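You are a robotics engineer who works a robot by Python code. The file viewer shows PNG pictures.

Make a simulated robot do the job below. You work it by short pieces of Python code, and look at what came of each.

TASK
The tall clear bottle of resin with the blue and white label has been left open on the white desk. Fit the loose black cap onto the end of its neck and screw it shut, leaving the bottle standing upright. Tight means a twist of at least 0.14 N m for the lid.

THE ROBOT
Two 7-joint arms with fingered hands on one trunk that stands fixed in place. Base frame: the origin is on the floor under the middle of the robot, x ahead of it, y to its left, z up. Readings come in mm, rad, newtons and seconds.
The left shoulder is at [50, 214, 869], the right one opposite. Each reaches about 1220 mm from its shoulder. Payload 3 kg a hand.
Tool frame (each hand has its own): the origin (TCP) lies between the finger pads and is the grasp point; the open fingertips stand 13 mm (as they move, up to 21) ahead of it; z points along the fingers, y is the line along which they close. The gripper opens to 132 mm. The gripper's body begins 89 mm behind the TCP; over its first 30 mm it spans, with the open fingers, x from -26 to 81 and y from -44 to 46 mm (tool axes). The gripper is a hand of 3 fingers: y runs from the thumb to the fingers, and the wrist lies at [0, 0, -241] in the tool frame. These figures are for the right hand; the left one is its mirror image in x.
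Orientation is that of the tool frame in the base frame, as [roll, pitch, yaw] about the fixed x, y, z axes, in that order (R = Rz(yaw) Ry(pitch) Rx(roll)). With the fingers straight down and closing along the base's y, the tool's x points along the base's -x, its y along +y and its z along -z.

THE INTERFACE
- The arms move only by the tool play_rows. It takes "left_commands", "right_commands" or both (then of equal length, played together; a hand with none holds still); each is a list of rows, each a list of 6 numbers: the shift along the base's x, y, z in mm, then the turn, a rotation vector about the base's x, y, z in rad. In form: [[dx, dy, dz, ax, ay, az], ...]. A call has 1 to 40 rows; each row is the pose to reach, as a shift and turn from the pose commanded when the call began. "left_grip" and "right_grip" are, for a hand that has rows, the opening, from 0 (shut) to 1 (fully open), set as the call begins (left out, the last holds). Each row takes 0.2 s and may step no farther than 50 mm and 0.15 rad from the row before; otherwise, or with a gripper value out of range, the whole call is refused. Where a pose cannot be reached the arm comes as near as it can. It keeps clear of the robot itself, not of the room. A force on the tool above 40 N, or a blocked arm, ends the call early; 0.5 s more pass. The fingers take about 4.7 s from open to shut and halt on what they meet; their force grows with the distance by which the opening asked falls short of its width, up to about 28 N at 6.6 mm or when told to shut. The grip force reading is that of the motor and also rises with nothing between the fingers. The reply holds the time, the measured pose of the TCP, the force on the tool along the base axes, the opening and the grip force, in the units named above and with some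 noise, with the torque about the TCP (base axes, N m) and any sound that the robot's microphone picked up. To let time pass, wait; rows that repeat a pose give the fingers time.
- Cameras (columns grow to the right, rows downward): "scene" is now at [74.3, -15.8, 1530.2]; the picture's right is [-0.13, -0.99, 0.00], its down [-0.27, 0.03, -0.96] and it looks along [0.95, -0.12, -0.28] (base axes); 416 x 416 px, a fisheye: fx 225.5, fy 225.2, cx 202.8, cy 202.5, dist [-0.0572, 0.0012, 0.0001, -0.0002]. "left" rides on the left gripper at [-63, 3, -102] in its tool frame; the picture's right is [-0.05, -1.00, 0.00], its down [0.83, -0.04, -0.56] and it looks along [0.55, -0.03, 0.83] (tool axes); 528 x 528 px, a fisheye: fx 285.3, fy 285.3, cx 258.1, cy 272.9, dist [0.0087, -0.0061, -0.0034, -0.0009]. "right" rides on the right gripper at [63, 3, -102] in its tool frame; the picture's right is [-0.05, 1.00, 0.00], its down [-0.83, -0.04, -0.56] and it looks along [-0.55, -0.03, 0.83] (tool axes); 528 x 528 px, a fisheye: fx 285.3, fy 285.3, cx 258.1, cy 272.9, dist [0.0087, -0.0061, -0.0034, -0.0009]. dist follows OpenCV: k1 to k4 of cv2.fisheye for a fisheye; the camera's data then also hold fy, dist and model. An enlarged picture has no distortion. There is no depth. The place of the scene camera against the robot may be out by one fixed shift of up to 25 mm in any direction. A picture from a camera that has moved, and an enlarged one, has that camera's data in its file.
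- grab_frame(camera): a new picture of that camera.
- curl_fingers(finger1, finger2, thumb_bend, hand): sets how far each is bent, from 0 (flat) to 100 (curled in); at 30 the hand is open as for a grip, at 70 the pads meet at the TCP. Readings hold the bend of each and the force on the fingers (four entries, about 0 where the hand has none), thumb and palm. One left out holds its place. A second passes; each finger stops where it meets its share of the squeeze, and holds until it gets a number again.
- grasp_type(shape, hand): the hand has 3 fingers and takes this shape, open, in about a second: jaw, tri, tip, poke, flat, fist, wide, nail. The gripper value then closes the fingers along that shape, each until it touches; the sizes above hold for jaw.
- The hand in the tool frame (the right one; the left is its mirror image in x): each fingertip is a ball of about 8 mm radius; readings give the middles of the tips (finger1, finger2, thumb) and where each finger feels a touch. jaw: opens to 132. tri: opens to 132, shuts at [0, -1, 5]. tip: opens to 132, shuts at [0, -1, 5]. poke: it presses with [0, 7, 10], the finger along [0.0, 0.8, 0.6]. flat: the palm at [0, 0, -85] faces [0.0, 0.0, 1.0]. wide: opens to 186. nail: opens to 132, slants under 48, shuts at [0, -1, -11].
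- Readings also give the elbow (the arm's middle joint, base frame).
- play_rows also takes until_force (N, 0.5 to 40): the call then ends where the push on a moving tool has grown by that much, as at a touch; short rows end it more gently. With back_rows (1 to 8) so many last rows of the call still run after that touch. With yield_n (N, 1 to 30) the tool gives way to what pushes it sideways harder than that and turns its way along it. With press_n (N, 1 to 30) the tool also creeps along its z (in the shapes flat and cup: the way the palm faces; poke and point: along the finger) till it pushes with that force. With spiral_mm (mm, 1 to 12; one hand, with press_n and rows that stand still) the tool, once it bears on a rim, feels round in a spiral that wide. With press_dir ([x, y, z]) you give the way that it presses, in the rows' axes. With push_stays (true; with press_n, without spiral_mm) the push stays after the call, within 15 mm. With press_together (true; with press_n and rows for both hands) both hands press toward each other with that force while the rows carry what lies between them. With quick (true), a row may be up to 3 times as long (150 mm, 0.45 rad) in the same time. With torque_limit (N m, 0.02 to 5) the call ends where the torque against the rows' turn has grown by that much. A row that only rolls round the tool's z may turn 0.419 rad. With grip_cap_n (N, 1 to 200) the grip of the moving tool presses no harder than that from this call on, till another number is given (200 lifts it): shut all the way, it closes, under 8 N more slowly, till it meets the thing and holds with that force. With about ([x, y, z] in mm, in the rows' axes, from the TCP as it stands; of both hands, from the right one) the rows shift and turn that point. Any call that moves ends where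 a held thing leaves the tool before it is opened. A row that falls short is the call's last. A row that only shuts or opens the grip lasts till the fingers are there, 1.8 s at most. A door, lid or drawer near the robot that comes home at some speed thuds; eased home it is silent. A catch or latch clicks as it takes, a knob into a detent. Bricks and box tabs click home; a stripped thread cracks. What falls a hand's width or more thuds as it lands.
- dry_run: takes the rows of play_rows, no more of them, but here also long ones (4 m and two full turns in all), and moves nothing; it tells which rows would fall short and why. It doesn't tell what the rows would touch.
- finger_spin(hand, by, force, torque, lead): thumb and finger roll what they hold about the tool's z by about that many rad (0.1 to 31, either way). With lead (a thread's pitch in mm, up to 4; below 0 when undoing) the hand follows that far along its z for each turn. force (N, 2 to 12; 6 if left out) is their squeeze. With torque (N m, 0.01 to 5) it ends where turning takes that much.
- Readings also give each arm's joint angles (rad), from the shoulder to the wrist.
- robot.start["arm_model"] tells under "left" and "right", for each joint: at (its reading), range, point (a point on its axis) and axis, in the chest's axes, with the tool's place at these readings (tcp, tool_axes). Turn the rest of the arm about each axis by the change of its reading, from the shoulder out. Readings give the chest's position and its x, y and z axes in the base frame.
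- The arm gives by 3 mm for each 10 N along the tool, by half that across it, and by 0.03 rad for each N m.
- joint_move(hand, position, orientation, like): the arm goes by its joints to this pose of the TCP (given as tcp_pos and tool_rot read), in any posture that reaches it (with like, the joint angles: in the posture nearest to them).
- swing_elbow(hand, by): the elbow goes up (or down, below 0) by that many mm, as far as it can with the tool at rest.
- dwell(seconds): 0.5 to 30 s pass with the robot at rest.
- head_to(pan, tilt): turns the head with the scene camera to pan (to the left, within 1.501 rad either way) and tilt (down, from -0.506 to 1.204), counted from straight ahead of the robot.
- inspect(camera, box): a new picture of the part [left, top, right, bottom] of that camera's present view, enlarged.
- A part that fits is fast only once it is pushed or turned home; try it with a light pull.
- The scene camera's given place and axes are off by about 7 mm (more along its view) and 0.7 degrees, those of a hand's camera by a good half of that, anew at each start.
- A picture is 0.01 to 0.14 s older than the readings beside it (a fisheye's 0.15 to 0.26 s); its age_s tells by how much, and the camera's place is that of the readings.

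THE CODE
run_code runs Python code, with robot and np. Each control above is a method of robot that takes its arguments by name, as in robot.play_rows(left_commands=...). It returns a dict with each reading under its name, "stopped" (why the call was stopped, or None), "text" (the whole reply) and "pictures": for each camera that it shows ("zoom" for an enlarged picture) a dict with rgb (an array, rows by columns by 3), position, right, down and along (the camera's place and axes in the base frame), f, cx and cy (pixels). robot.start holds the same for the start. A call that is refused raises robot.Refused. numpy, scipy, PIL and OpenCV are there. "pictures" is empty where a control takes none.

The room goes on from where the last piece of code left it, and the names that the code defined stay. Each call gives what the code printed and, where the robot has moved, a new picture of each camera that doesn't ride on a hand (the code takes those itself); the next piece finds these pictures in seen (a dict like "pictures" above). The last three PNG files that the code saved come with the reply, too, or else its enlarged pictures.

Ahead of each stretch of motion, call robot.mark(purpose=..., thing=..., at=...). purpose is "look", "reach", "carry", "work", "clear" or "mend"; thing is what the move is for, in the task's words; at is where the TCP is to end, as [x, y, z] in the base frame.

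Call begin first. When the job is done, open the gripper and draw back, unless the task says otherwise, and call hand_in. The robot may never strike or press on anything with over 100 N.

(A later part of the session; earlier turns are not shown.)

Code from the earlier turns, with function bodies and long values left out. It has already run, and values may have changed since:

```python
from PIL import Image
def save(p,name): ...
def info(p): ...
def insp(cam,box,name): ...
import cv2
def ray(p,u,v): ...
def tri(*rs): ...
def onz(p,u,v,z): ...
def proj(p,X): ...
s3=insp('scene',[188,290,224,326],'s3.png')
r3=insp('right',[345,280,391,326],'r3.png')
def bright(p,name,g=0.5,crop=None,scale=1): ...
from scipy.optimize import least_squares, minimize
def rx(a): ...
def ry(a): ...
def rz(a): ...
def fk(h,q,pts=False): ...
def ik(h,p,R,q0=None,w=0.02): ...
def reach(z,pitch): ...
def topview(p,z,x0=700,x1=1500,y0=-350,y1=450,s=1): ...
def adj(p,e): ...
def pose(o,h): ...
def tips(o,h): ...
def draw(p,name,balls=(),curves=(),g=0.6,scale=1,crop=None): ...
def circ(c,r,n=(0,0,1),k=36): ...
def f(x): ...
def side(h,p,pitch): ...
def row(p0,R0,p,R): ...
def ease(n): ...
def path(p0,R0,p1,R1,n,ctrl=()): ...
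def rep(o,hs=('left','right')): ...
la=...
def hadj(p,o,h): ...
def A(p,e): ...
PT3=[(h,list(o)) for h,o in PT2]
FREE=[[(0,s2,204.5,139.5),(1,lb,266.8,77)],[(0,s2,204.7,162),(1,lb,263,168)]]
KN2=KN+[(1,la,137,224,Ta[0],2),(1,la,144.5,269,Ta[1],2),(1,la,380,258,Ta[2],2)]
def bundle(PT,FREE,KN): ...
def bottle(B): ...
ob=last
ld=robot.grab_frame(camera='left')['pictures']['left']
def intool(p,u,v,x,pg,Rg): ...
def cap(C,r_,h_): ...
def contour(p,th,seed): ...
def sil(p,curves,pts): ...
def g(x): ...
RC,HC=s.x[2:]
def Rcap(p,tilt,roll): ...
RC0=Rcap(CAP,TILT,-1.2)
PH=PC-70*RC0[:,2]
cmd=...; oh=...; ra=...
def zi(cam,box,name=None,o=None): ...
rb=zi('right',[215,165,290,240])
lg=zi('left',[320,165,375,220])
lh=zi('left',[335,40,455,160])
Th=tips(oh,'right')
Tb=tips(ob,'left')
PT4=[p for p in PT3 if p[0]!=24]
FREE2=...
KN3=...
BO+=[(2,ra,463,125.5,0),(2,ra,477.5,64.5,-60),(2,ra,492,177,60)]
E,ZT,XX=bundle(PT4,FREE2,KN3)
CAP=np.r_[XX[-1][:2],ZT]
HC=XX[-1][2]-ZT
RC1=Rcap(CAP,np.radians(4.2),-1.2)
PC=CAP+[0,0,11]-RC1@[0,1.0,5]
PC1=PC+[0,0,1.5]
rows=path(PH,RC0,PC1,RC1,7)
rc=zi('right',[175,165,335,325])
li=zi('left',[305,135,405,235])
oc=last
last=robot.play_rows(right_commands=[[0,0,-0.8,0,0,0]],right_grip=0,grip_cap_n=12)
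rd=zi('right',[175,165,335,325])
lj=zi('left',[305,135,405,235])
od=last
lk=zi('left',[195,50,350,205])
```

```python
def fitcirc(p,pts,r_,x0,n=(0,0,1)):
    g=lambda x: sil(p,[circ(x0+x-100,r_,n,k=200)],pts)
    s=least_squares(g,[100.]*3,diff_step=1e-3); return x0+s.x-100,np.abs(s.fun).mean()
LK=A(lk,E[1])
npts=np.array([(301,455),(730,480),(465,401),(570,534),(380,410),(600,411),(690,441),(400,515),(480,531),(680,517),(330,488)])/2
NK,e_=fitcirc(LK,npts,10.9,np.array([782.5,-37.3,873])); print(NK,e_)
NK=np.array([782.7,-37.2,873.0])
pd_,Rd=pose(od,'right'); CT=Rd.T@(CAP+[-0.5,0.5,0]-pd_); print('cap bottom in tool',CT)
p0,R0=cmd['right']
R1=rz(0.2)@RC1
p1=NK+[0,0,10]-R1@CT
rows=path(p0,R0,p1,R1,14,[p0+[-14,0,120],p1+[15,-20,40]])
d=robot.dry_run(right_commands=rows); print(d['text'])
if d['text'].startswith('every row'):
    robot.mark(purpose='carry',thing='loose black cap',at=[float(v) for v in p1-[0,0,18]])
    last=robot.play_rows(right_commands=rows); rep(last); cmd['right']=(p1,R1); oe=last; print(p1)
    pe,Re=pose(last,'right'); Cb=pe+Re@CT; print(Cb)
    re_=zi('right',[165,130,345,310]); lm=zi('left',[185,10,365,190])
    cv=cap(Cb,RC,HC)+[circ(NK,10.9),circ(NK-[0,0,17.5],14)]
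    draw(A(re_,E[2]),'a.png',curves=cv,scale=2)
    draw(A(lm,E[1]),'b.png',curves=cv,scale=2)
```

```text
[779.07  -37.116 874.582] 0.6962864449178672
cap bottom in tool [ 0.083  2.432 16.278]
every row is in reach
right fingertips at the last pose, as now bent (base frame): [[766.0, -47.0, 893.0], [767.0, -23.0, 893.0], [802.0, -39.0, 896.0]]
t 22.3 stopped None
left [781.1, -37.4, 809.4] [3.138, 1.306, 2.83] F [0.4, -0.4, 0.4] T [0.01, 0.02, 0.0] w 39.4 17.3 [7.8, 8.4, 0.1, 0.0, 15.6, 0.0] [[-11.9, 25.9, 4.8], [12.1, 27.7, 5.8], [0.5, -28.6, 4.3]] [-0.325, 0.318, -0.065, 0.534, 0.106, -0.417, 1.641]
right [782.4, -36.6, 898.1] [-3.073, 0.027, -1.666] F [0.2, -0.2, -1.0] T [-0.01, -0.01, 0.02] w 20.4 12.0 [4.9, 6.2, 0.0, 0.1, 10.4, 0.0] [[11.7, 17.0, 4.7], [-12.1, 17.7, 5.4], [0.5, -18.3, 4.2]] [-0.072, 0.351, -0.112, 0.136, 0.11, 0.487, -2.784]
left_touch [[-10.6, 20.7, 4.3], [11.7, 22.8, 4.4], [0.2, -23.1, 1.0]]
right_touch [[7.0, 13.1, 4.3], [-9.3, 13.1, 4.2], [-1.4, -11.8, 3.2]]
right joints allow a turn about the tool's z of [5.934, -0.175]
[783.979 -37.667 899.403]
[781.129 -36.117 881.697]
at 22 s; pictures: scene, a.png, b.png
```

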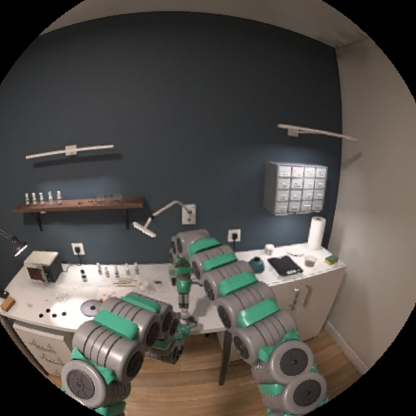

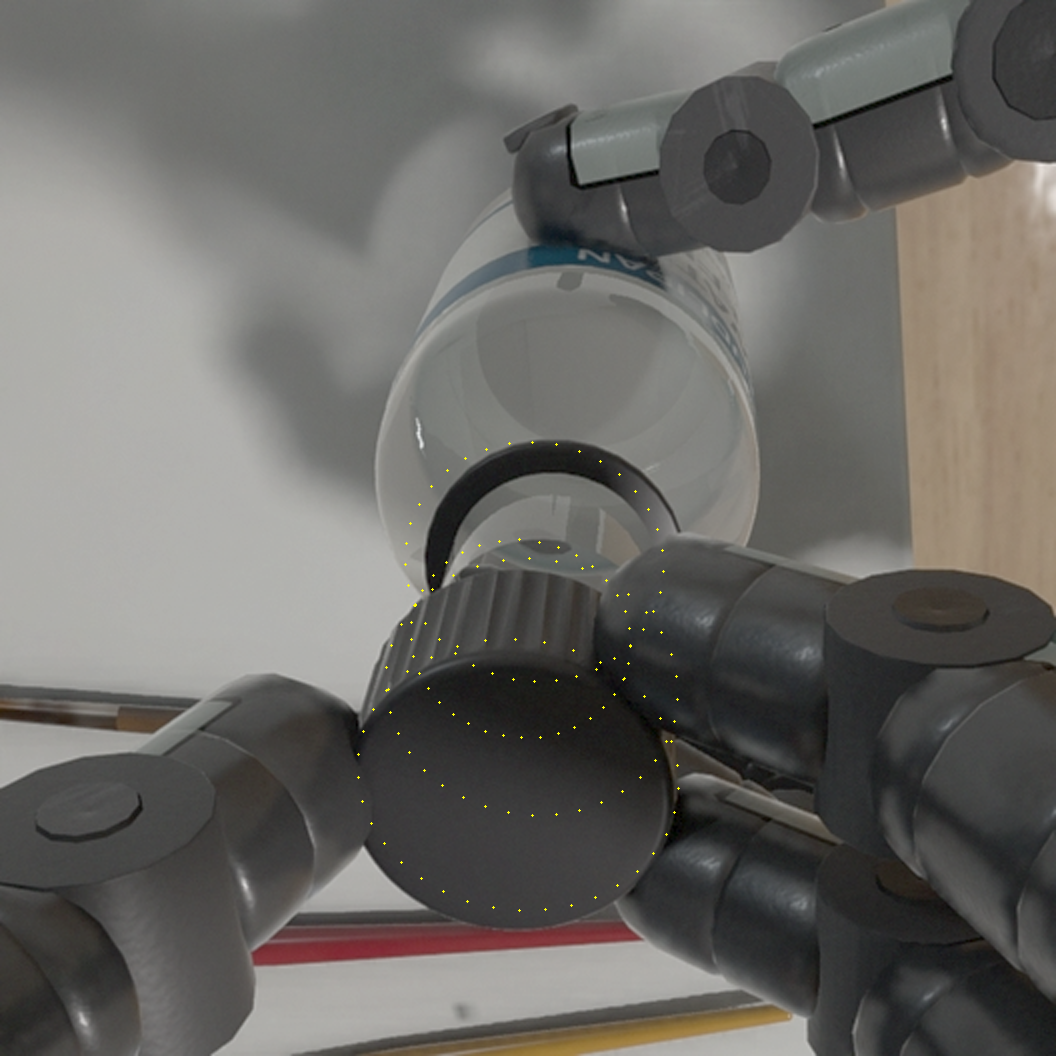

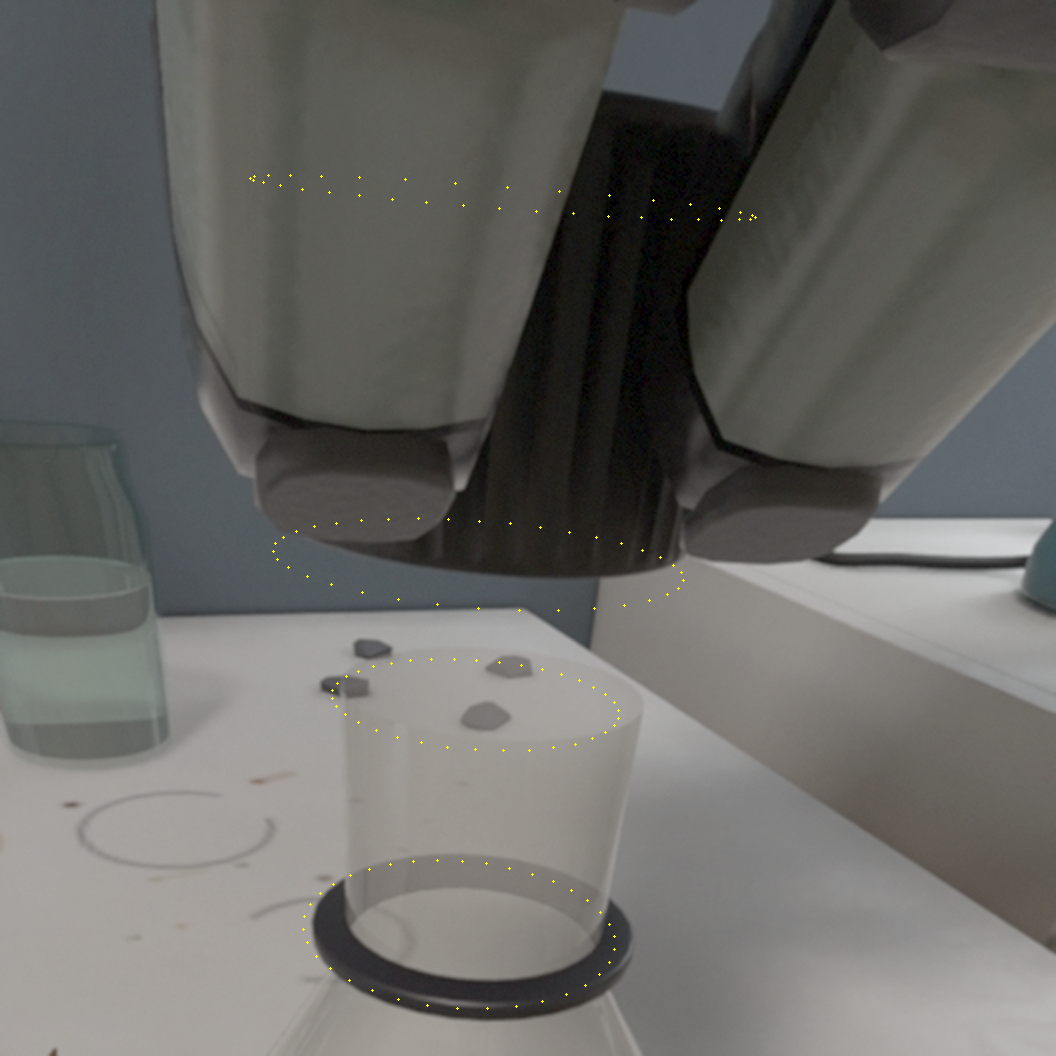

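```python
from scipy.ndimage import map_coordinates
from scipy.spatial import cKDTree
def cdist(p,c,pts):
    h=proj(p,c).astype(float); a=h; b=np.roll(h,-1,0); ab=b-a
    t=np.clip(((pts[:,None]-a)*ab).sum(2)/(ab*ab).sum(1),0,1); q=a+t[...,None]*ab; dd=np.linalg.norm(pts[:,None]-q,axis=2)
    i=dd.argmin(1); k=np.arange(len(pts)); v=pts-a[i]
    return dd[k,i]*np.sign(ab[i,0]*v[:,1]-ab[i,1]*v[:,0])
def snap(p,pts,cen,w=3):
    g=cv2.GaussianBlur(np.asarray(p['rgb']).astype(float).mean(2)**.6,(0,0),0.9); out=[]
    gy,gx=np.gradient(cv2.GaussianBlur(g,(0,0),2))
    for q in np.array(pts,float)/2:
        n=np.array([gx[int(q[1]),int(q[0])],gy[int(q[1]),int(q[0])]]); n/=np.linalg.norm(n)
        t=np.arange(-w,w+.01,.25); s_=q+t[:,None]*n; v=map_coordinates(g,[s_[:,1],s_[:,0]],order=3)
        out.append(s_[np.argmax(np.abs(np.gradient(v)))])
    return np.array(out)
O={'capb':[(2,re_,[(503,570),(560,576),(460,576),(420,604),(590,588),(535,571),(390,640)]),(1,lm,[(340,548),(400,562),(480,573),(560,577),(640,573),(675,564)])],
   'capt':[(2,re_,[(375,855),(430,906),(470,922),(520,929),(570,922),(605,906)]),(1,lm,[(615,92),(660,99),(710,111)])],
   'ring':[(2,re_,[(425,555),(440,500),(480,460),(550,439),(620,459),(660,495),(676,522)]),(1,lm,[(312,925),(634,940),(325,895),(622,912),(450,855),(540,865),(390,862)])],
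   'neck':[(1,lm,[(643,705),(460,649),(520,741),(580,664),(620,682),(400,724),(450,736),(600,734),(410,652)])]}
O={k:[(c,p,snap(p,q,None)) for c,p,q in v] for k,v in O.items()}
O['capt'].append((2,re_,np.array([(520,650),(440,664),(590,665)])/2))
def nrm(a): n=np.array([a[0],a[1],1.]); return n/np.linalg.norm(n)
def curves(x):
    C=x[0:3];nc=nrm(x[3:5]);N=x[5:8];nn=nrm(x[8:10]); rc,hc,rn,rr_,hr=x[10:15]
    return {'capb':circ(C,rc,nc,120),'capt':circ(C+hc*nc,rc-.3,nc,120),'ring':circ(N-hr*nn,rr_,nn,120),'neck':circ(N,rn,nn,120)}
x0=np.r_[Cb,0,0,NK,0,0,13.9,16.2,10.9,14,17.5,np.zeros(6)]
sg=np.r_[5,5,5,.05,.05,5,5,5,.01,.01,.15,.4,.15,.2,.4,[1.5]*6]
def cam(x,c,p): return adj(A(p,E[c]),np.r_[x[15+3*(c-1):18+3*(c-1)],0,0,0])
def g(x):
    cv=curves(x); return np.r_[np.concatenate([cdist(cam(x,c,p),cv[k],q) for k in O for c,p,q in O[k]]),(x-x0)/sg]
s=least_squares(g,x0,x_scale=sg); x=s.x; Cv=np.linalg.inv(s.jac.T@s.jac)
print(x,np.sqrt(np.diag(Cv)),s.fun.round(1)); print('neck-cap',x[5:8]-x[:3])
draw(cam(x,2,re_),'a.png',curves=[c[::3] for c in curves(x).values()],scale=2)
draw(cam(x,1,lm),'b.png',curves=[c[::3] for c in curves(x).values()],scale=2)
xf=x.copy()
```

```text
[780.124 -34.876 882.207   0.109  -0.023 779.526 -37.494 874.789  -0.003   0.     14.227  16.442  10.761  13.84   17.156   1.103  -0.502  -0.072
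  -0.727   0.416  -0.135] [1.067 1.066 1.1   0.004 0.004 1.068 1.029 1.116 0.005 0.004 0.118 0.159 0.122 0.117 0.18  1.06  1.062 1.081 1.046 1.066 1.11 ] [-2.5 -3.3  1.8  1.9 -4.2 -3.1  1.7 -5.  -2.2  0.8  1.6 -1.1  0.6  0.6  1.7  0.6 -0.2 -1.1 -0.7  1.8  0.2 -3.7  2.9 -3.9  8.8 -0.4 -0.6  0.3  0.8
  1.5  1.4 -0.8 -0.5 -2.6 -0.6 -0.1  0.8  1.   0.7 -0.1 -0.5 -0.4 -0.1 -0.3  0.2 -0.  -0.6 -0.3 -0.2  0.2  0.1  2.2 -0.5 -0.6 -0.1  0.4 -0.3  0.
  2.2  0.6 -0.9 -0.8 -0.9  0.7 -0.3 -0.  -0.5  0.3 -0.1]
neck-cap [-0.598 -2.618 -7.418]
at 22 s; pictures: a.png, b.png
```

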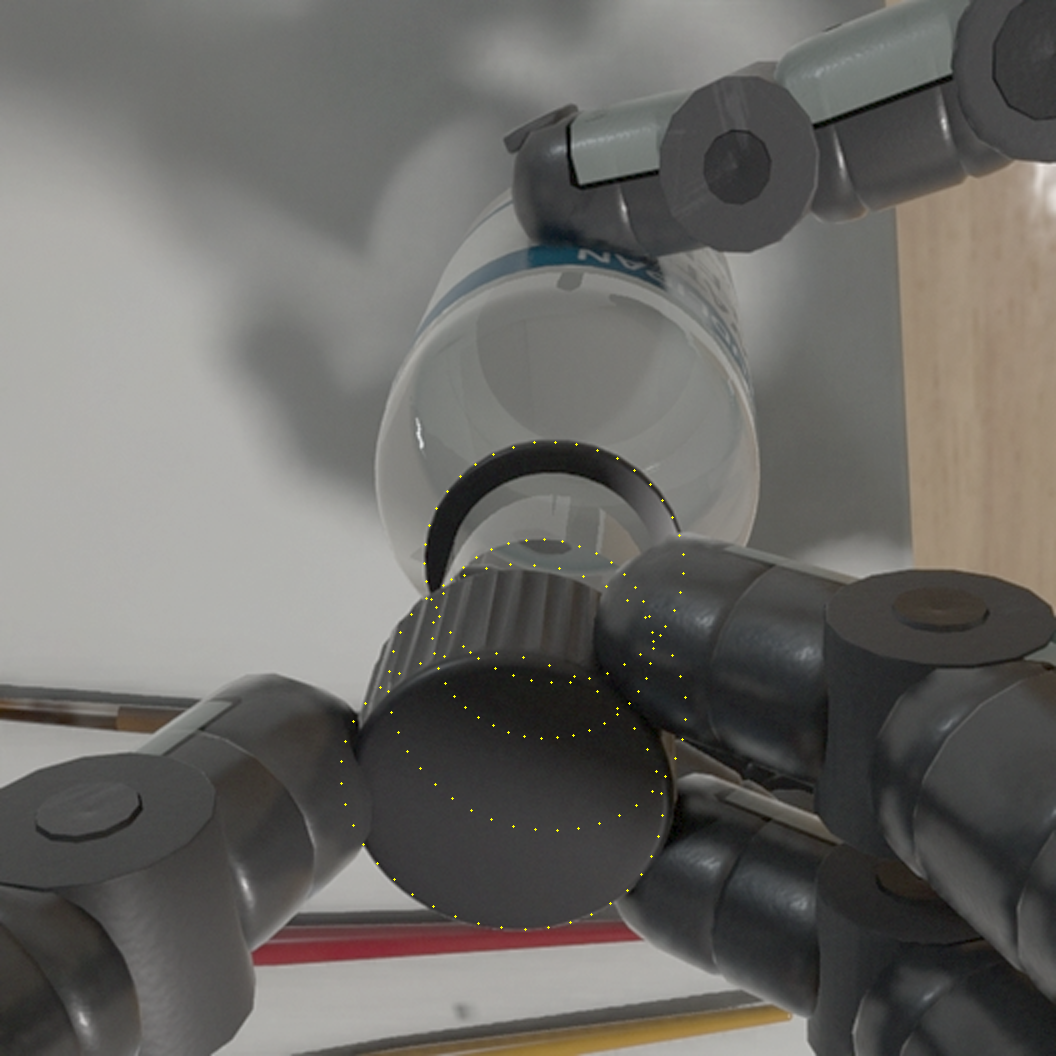

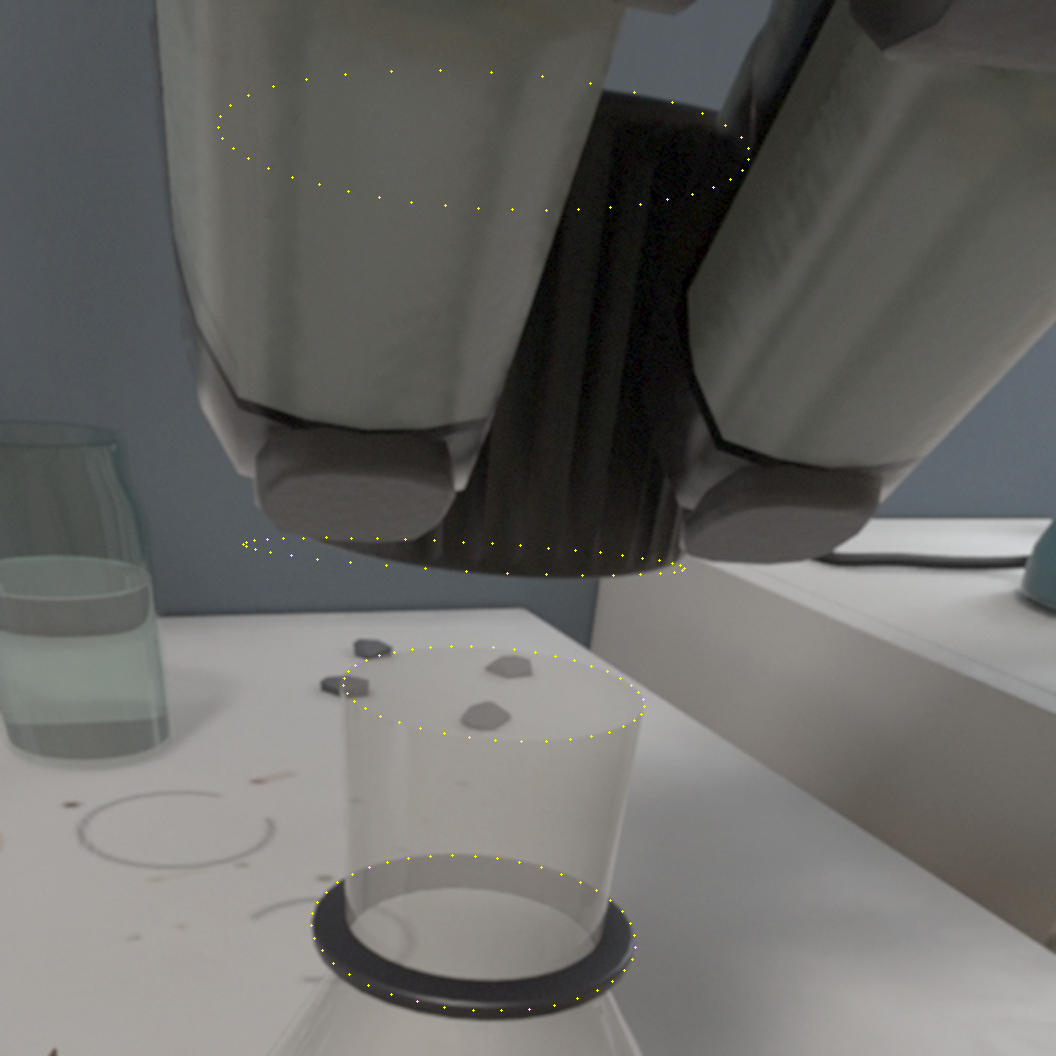

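```python
rf=zi('right',[175,165,335,325])
def gam(p,g=0.45): return ((np.asarray(p['rgb']).astype(float)/255)**g*255).astype('uint8')
def crop(p): return cv2.resize(gam(p)[170:425,130:375],None,fx=2.4,fy=2.4,interpolation=cv2.INTER_CUBIC)
Image.fromarray(np.hstack([crop(rc),crop(rd),crop(rf)])).save('a.png')
Image.fromarray(np.clip(np.dstack([crop(rd)[...,1],crop(rf)[...,1],crop(rf)[...,1]])*1.4,0,255).astype('uint8')).save('b.png')
lq=robot.grab_frame(camera='left')['pictures']['left']; bright(lq,'c.png',0.7,scale=2)
```

```text
at 22 s; pictures: a.png, b.png, c.png
```

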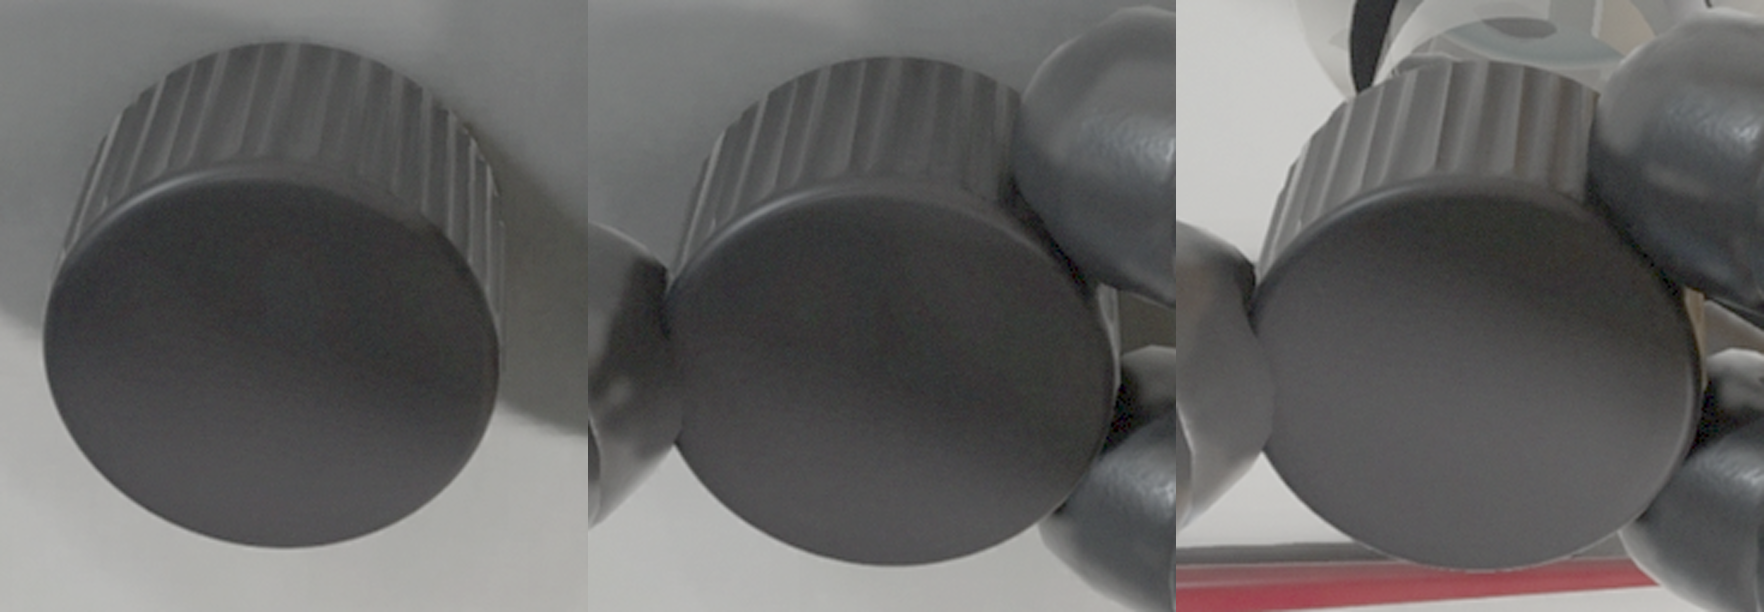

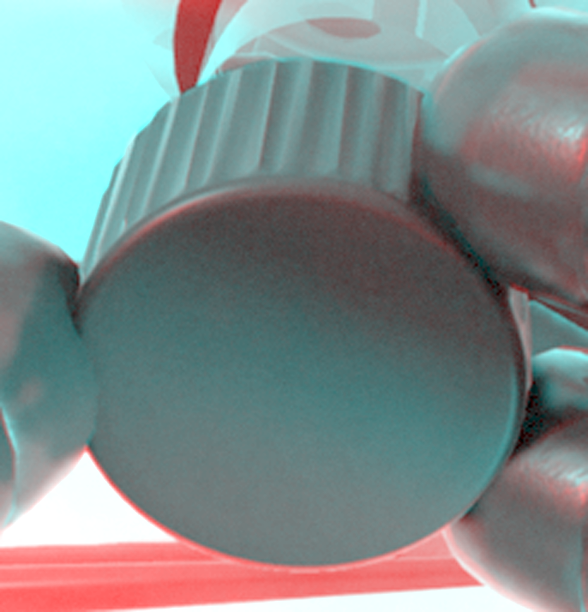

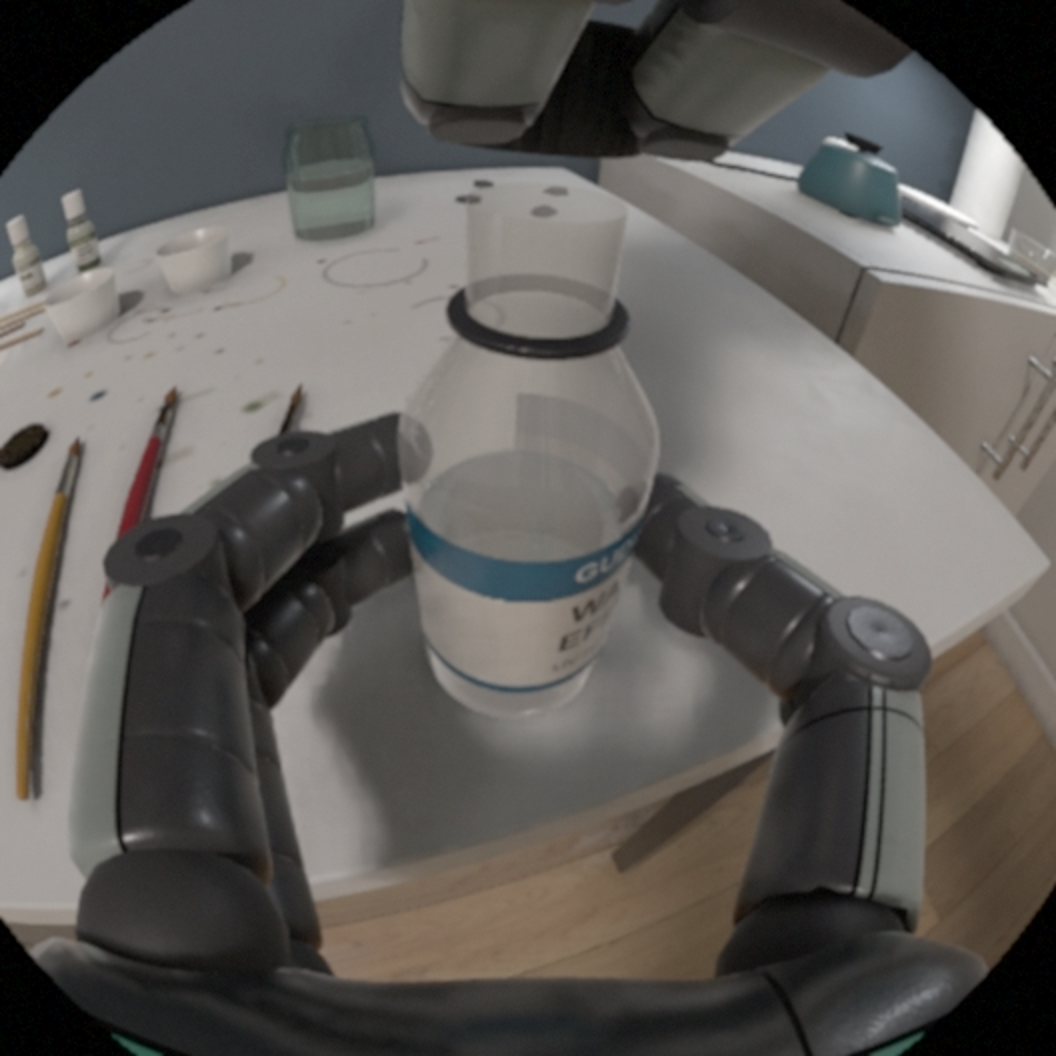

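```python
O['capt']=O['capt'][:2]
O['capb'][0]=(2,re_,np.array([(503,569),(535,570),(560,575),(590,587),(462,575),(420,601),(391,637)])/2)
def curves(x):
    C=x[0:3];nc=nrm(x[3:5]);N=x[5:8];nn=nrm(x[8:10]); rc,hc,rn,rr_,hr=x[10:15]
    return {'capb':circ(C,rc,nc,120),'capt':circ(C+hc*nc,rc-x[21],nc,120),'ring':circ(N-hr*nn,rr_,nn,120),'neck':circ(N,rn,nn,120)}
x0=np.r_[Cb,0,0,NK,0,0,13.9,16.8,10.9,14,17.5,np.zeros(6),0.6]
sg=np.r_[5,5,5,.004,.004,5,5,5,.006,.006,.15,.7,.2,.3,.5,[1.5]*6,.3]
s=least_squares(g,x0,x_scale=sg,loss='soft_l1'); x=s.x
print(x,s.fun.round(1)); print('neck-cap',x[5:8]-x[:3])
draw(cam(x,2,re_),'a.png',curves=[c[::3] for c in curves(x).values()],scale=3,crop=(150,200,380,480))
draw(cam(x,1,lm),'b.png',curves=[c[::3] for c in curves(x).values()],scale=2)
xf=x.copy()
```

```text
[782.163 -36.105 882.958  -0.001  -0.007 780.585 -37.564 874.114  -0.002   0.     13.757  17.124  11.022  14.094  17.516  -0.209   0.309  -0.095
   0.296  -0.276  -0.113   0.542] [-0.2 -0.4 -0.5 -0.7  1.  -0.1 -0.6 -2.  -0.7  0.1  0.8  0.8  0.8  0.3  0.4 -0.3 -0.3 -0.4  0.4 -0.1  0.1 -0.  -0.4 -0.5  0.4  0.7  1.   0.5 -1.8
  0.8 -1.9 -0.4 -0.1  0.4  0.5  0.3  0.5 -0.2 -0.2  0.1  0.   0.3  0.2 -0.3  0.   0.2  0.   0.3 -0.2 -1.8 -0.4 -0.1  0.2 -0.4  0.1 -1.   0.5  0.6
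  0.3  0.  -0.1  0.2 -0.1  0.2 -0.2 -0.1 -0.2]
neck-cap [-1.578 -1.46  -8.844]
at 22 s; pictures: a.png, b.png
```

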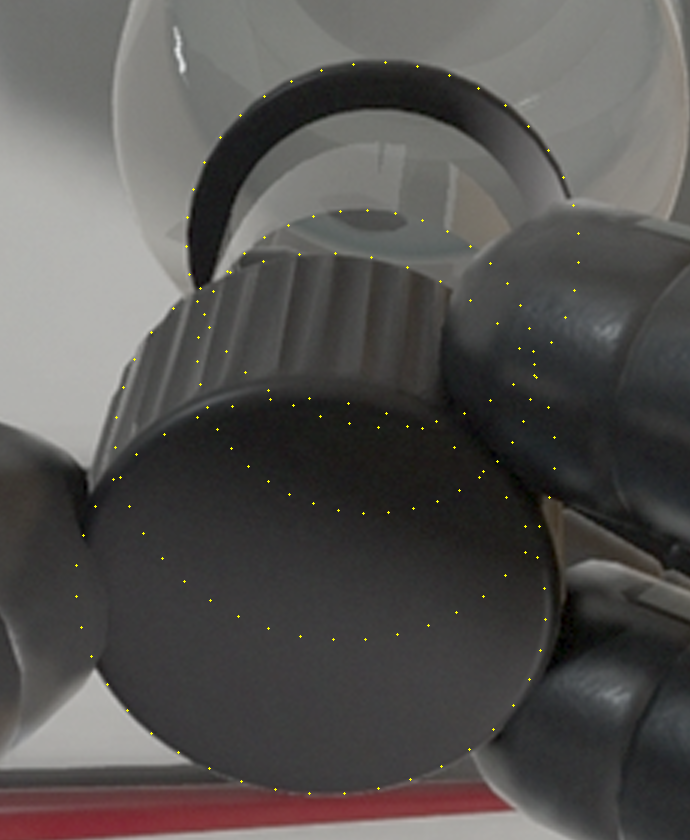

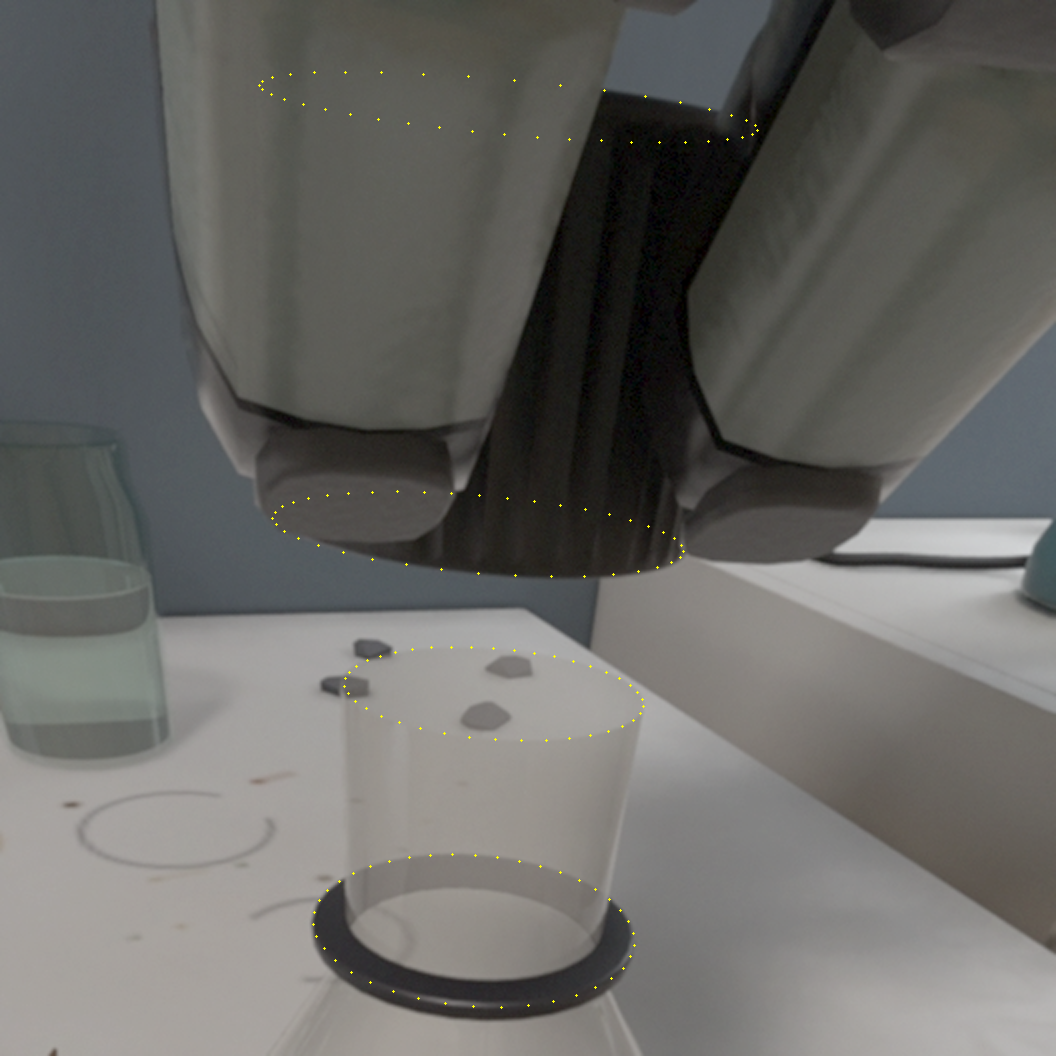

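```python
robot.mark(purpose='carry',thing='loose black cap',at=[781.5,-38.5,882.0])
dv=np.array([-2.2,-1.1,-7.0])
last=robot.play_rows(right_commands=[[*(dv*[.7,.7,.4]),0,0,0],[*dv,0,0,0]]); rep(last); cmd['right']=(cmd['right'][0]+dv,R1)
pf,Rf=pose(last,'right'); print(pf-pe)
rg=zi('right',[165,130,345,310]); ln=zi('left',[185,10,365,190])
x=xf.copy(); x[:3]+=pf-pe
draw(cam(x,2,rg),'a.png',curves=[c[::3] for c in curves(x).values()],scale=2)
draw(cam(x,1,ln),'b.png',curves=[c[::3] for c in curves(x).values()],scale=2)
```

```text
t 23.1 stopped None
left [781.1, -37.3, 809.4] [3.138, 1.306, 2.83] F [0.1, -0.3, -0.8] T [0.0, -0.04, 0.0] w 39.4 18.2 [7.7, 8.5, 0.1, 0.1, 15.6, 0.1] [[-11.9, 25.9, 4.8], [12.1, 27.7, 5.8], [0.5, -28.6, 4.3]] [-0.325, 0.318, -0.065, 0.534, 0.106, -0.417, 1.641]
right [782.1, -38.6, 890.9] [-3.073, 0.027, -1.666] F [0.9, -0.5, 0.1] T [0.0, -0.01, -0.02] w 20.4 12.1 [4.9, 6.3, 0.0, 0.0, 10.5, 0.0] [[11.7, 17.0, 4.7], [-12.1, 17.7, 5.4], [0.5, -18.3, 4.2]] [-0.072, 0.349, -0.113, 0.145, 0.113, 0.476, -2.786]
left_touch [[-11.0, 21.4, 3.8], [12.5, 23.2, 3.8], [1.1, -23.2, 1.4]]
right_touch [[7.1, 13.5, 5.2], [-9.1, 13.1, 3.4], [-1.5, -11.4, 2.7]]
right joints allow a turn about the tool's z of [5.934, -0.175]
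[-0.3 -2.  -7.2]
at 23 s; pictures: scene, a.png, b.png
```

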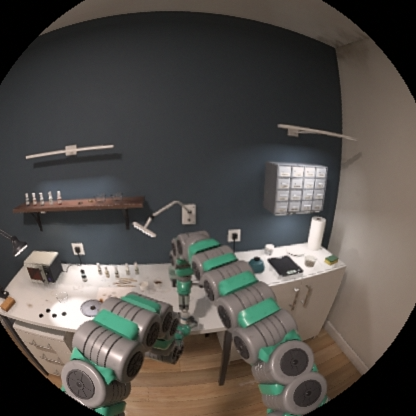

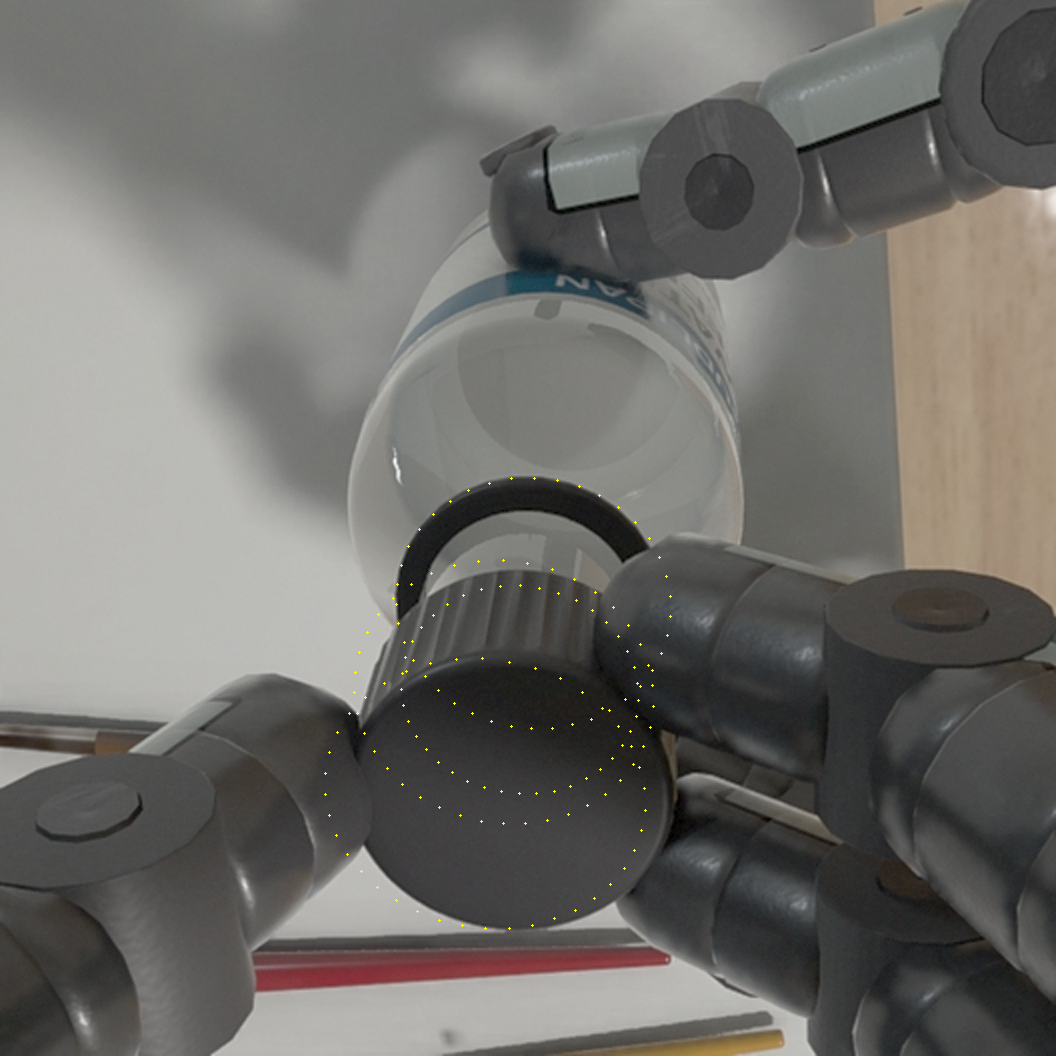

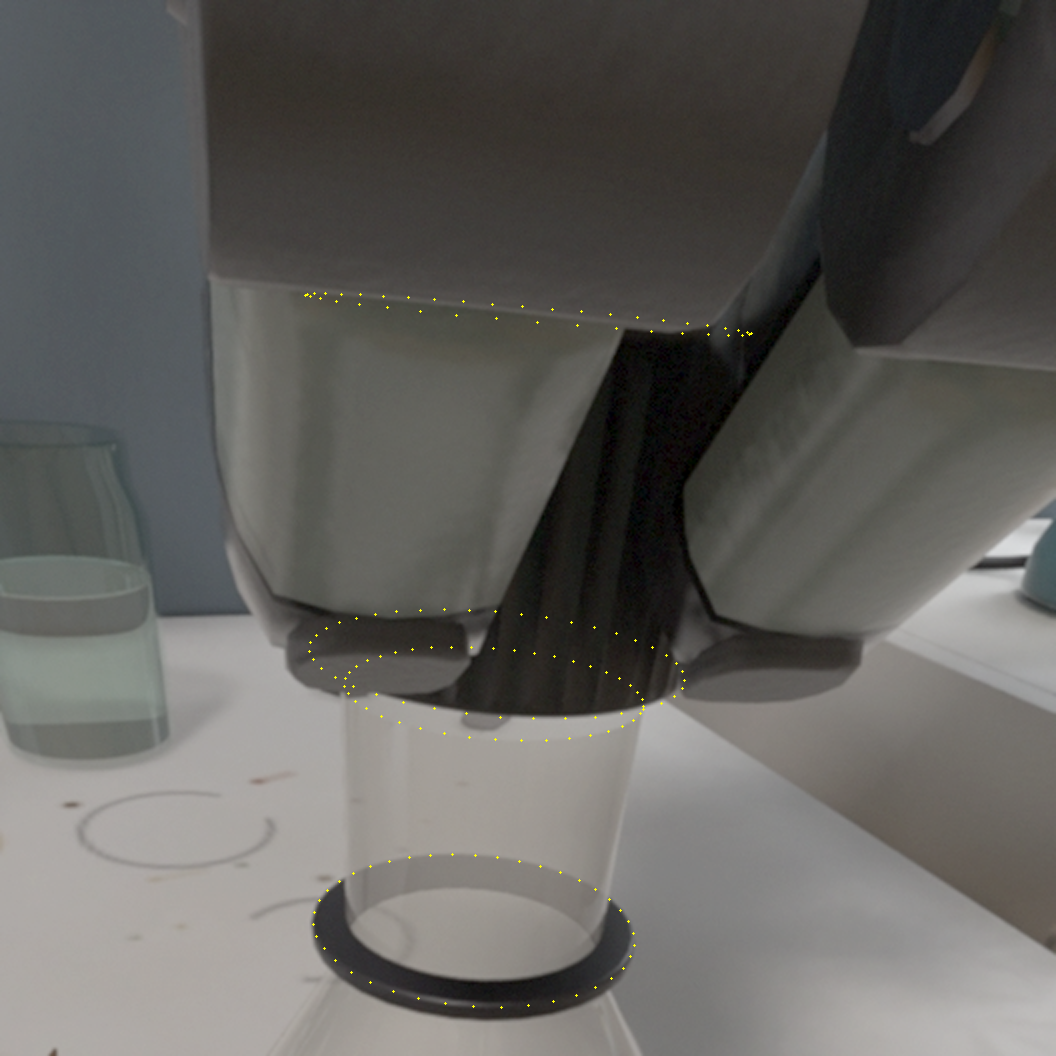

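```python
print(rg['position']-re_['position'],rg['along']-re_['along'],rg['right']-re_['right'], fk('right',last['right_joint angles'])[0]-fk('right',oe['right_joint angles'])[0])
for p,o in ((re_,oe),(rf,oe),(rg,last),(rd,od),(rc,oc)):
    a,B=pose(o,'right'); print(B.T@(p['position']-a))
qr=snap(rg,[(398,590),(410,545),(450,499),(525,476),(590,492),(630,522),(645,543)],None)
ql=snap(ln,[(400,697),(450,708),(560,717),(610,713),(660,700),(530,717)],None)
cvf=curves(xf); CR=cam(xf,2,re_); CL=cam(xf,1,lm)
def g2(d):
    return np.r_[cdist(adj(CR,np.r_[d,0,0,0]),cvf['ring'],qr),cdist(CL,cvf['capb']+d,ql)]
s=least_squares(g2,[-2,-1,-7.]); print(s.x,s.fun.round(1),'left to go',xf[5:8]-xf[:3]-s.x)
```

```text
[-1.5 -0.1 -9.6] [-0.001  0.001  0.001] [-0.    -0.     0.001] [-1.325 -0.282 -7.094]
[  62.014    0.878 -102.212]
[  62.014    0.878 -102.212]
[ 60.302   2.418 -99.865]
[  60.848    3.703 -102.622]
[  61.13     3.626 -102.486]
[-2.289 -0.986 -6.44 ] [-0.  -0.3 -0.1  0.2  0.3 -0.2 -0.4 -0.3  0.   0.3  0.1 -0.6  0.4] left to go [ 0.711 -0.474 -2.404]
at 23 s; pictures: none, as the robot has not moved
```

```python
rows=[[0.6,-0.45,-k,0,0,0] for k in np.arange(1.5,16.6,1.5)]
rows=[[float(v) for v in r_] for r_ in rows]
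last=robot.play_rows(right_commands=rows,until_force=3); rep(last)
print(fk('right',last['right_joint angles'])[0],fk('right',oe['right_joint angles'])[0])
rh=zi('right',[165,130,345,310]); lo=zi('left',[185,10,365,190])
bright(rh,'a.png',0.6,scale=1.5);bright(lo,'b.png',0.6,scale=2)
```

```text
t 26.0 stopped stopped in row 11 (right hand): the force on the tool changed by as much as was asked; the commanded pose now lies on the row's line, as far along as the tool got
left [781.2, -37.4, 809.4] [3.135, 1.309, 2.831] F [0.7, -0.2, 0.4] T [0.02, -0.01, -0.02] w 39.4 17.8 [7.9, 8.4, 0.0, 0.0, 15.7, 0.1] [[-11.9, 25.9, 4.8], [12.1, 27.7, 5.8], [0.5, -28.6, 4.3]] [-0.325, 0.318, -0.065, 0.534, 0.106, -0.417, 1.641]
right [782.9, -38.0, 878.3] [-3.073, 0.027, -1.666] F [-0.3, -0.7, 2.0] T [-0.03, 0.03, -0.04] w 20.6 12.4 [5.5, 6.7, 0.1, 0.0, 10.7, 0.1] [[11.7, 17.0, 4.7], [-12.1, 17.7, 5.4], [0.5, -18.3, 4.2]] [-0.07, 0.353, -0.113, 0.15, 0.113, 0.468, -2.787]
left_touch [[-10.9, 21.5, 4.1], [12.2, 22.7, 4.5], [0.1, -23.1, 1.2]]
right_touch [[6.8, 12.4, 5.1], [-8.8, 12.2, 4.2], [-0.9, -12.2, 2.9]]
right joints allow a turn about the tool's z of [5.934, -0.175]
stopped in row 11 (right hand) the force on the tool changed by as much as was asked; the commanded pose now lies on the row's line, as far along as the tool got
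[781.221 -39.38  877.252] [783.208 -36.759 898.703]
at 26 s; pictures: scene, a.png, b.png
```

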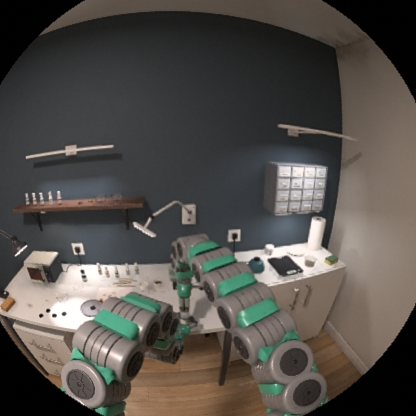

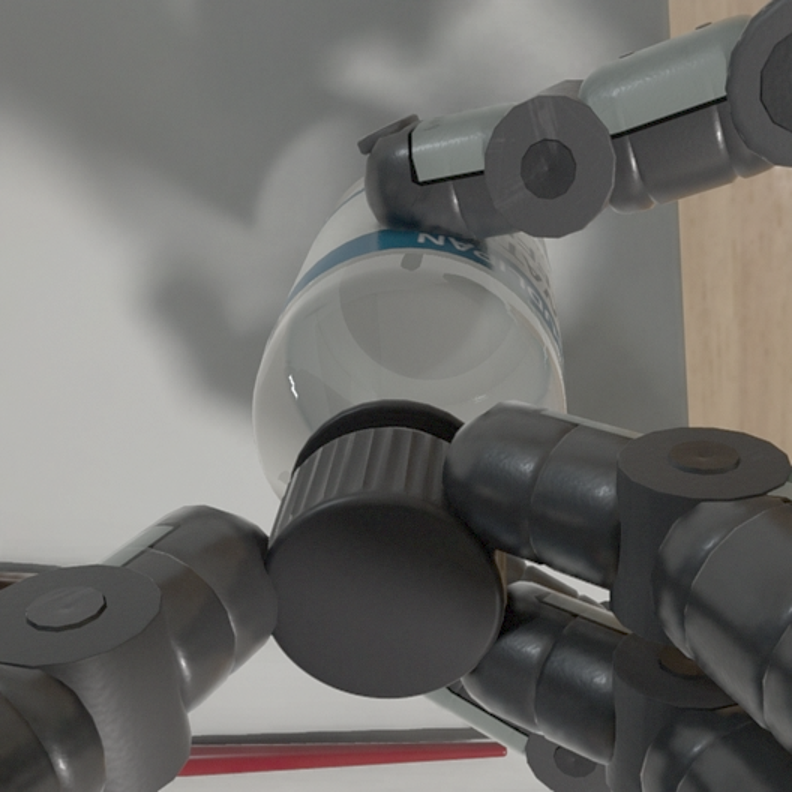

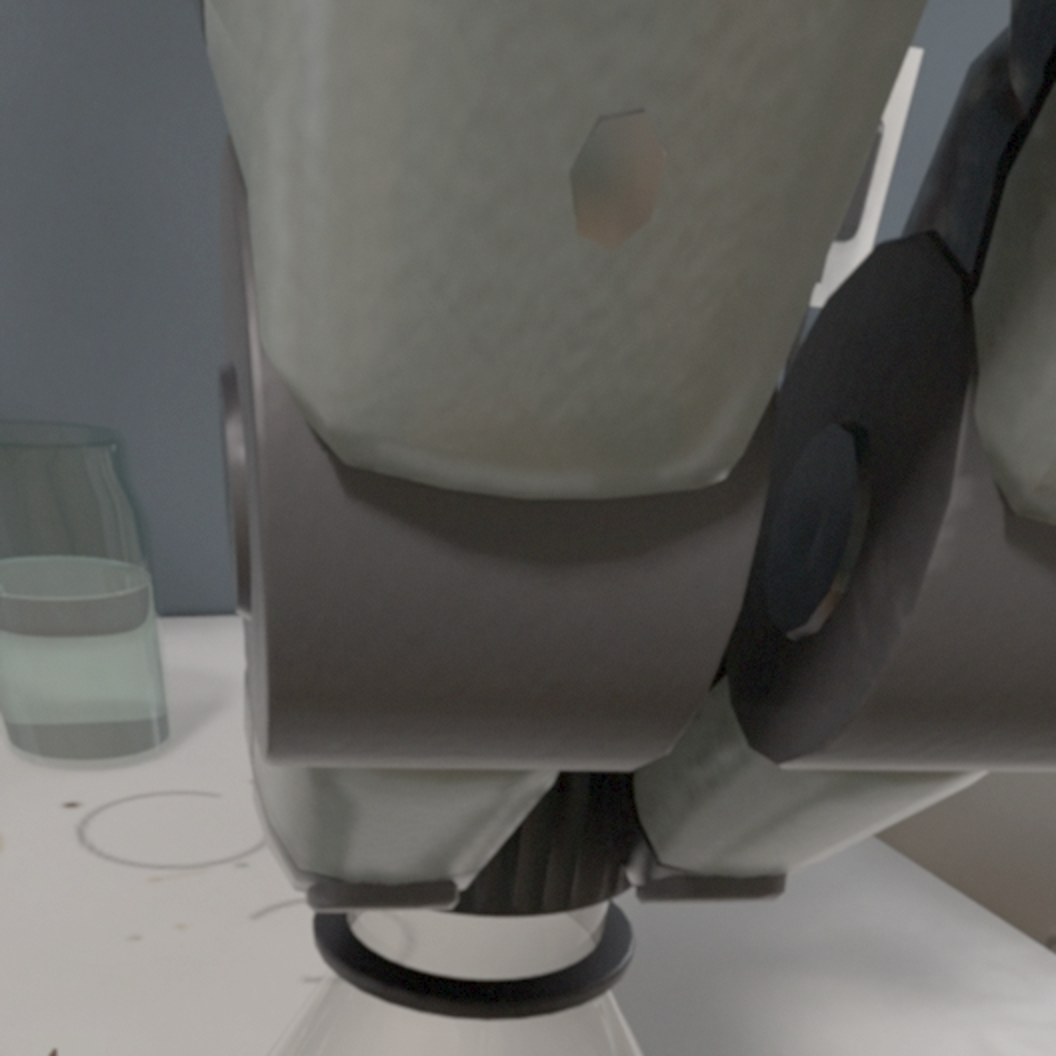

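```python
o_seat=last
ang=np.cumsum([0.07,0.12]+[0.146]*38)
rows=[[0,0,0,0,0,float(-a)] for a in ang]
d=robot.dry_run(right_commands=rows); print(ang[-1],d['text'])
if d['text'].startswith('every row'):
    robot.mark(purpose='work',thing='loose black cap',at=[781.5,-38.5,875.0])
    last=robot.play_rows(right_commands=rows,about=[-1.1,0.5,-5],press_n=3,press_dir=[0,0,-1],torque_limit=0.2,grip_cap_n=14); rep(last)
    print(fk('right',last['right_joint angles'])[0])
    ri=zi('right',[165,130,345,310]); lp=zi('left',[165,60,385,380])
    bright(ri,'a.png',0.6,scale=1.5);bright(lp,'b.png',0.6,scale=2)
```

```text
5.737999999999998 every row is in reach
right fingertips at the last pose, as now bent (base frame): [[772.0, -57.0, 872.0], [761.0, -36.0, 872.0], [798.0, -31.0, 876.0]]
t 33.5 stopped stopped in row 34 (right hand): the torque grew by the amount asked; the commanded pose is now the measured one
left [781.2, -37.4, 809.3] [3.133, 1.308, 2.818] F [0.2, 0.3, 0.3] T [-0.01, 0.01, -0.12] w 39.4 18.1 [8.0, 8.6, 0.1, 0.0, 15.0, 0.0] [[-11.9, 25.9, 4.8], [11.8, 27.3, 5.0], [0.2, -29.1, 3.6]] [-0.316, 0.318, -0.068, 0.534, 0.093, -0.417, 1.644]
right [781.6, -36.1, 875.3] [-3.078, 0.029, -0.13] F [0.3, -1.0, 1.7] T [-0.07, -0.02, 0.1] w 20.7 13.4 [8.8, 7.6, 0.0, 0.0, 13.8, 0.0] [[12.0, 15.5, 4.3], [-12.1, 17.7, 5.4], [0.5, -18.3, 4.2]] [-0.763, 0.457, 0.361, -0.04, -0.066, 0.632, 1.73]
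left_touch [[-10.8, 19.5, 2.6], [12.2, 21.3, 3.1], [-1.0, -23.3, 1.9]]
right_touch [[8.6, 12.3, 5.0], [-8.8, 13.9, 4.6], [0.1, -12.2, 2.2]]
right joints allow a turn about the tool's z of [0.0, -5.061]
stopped in row 34 (right hand) the torque grew by the amount asked; the commanded pose is now the measured one
[780.924 -35.484 876.655]
at 34 s; pictures: scene, a.png, b.png
```

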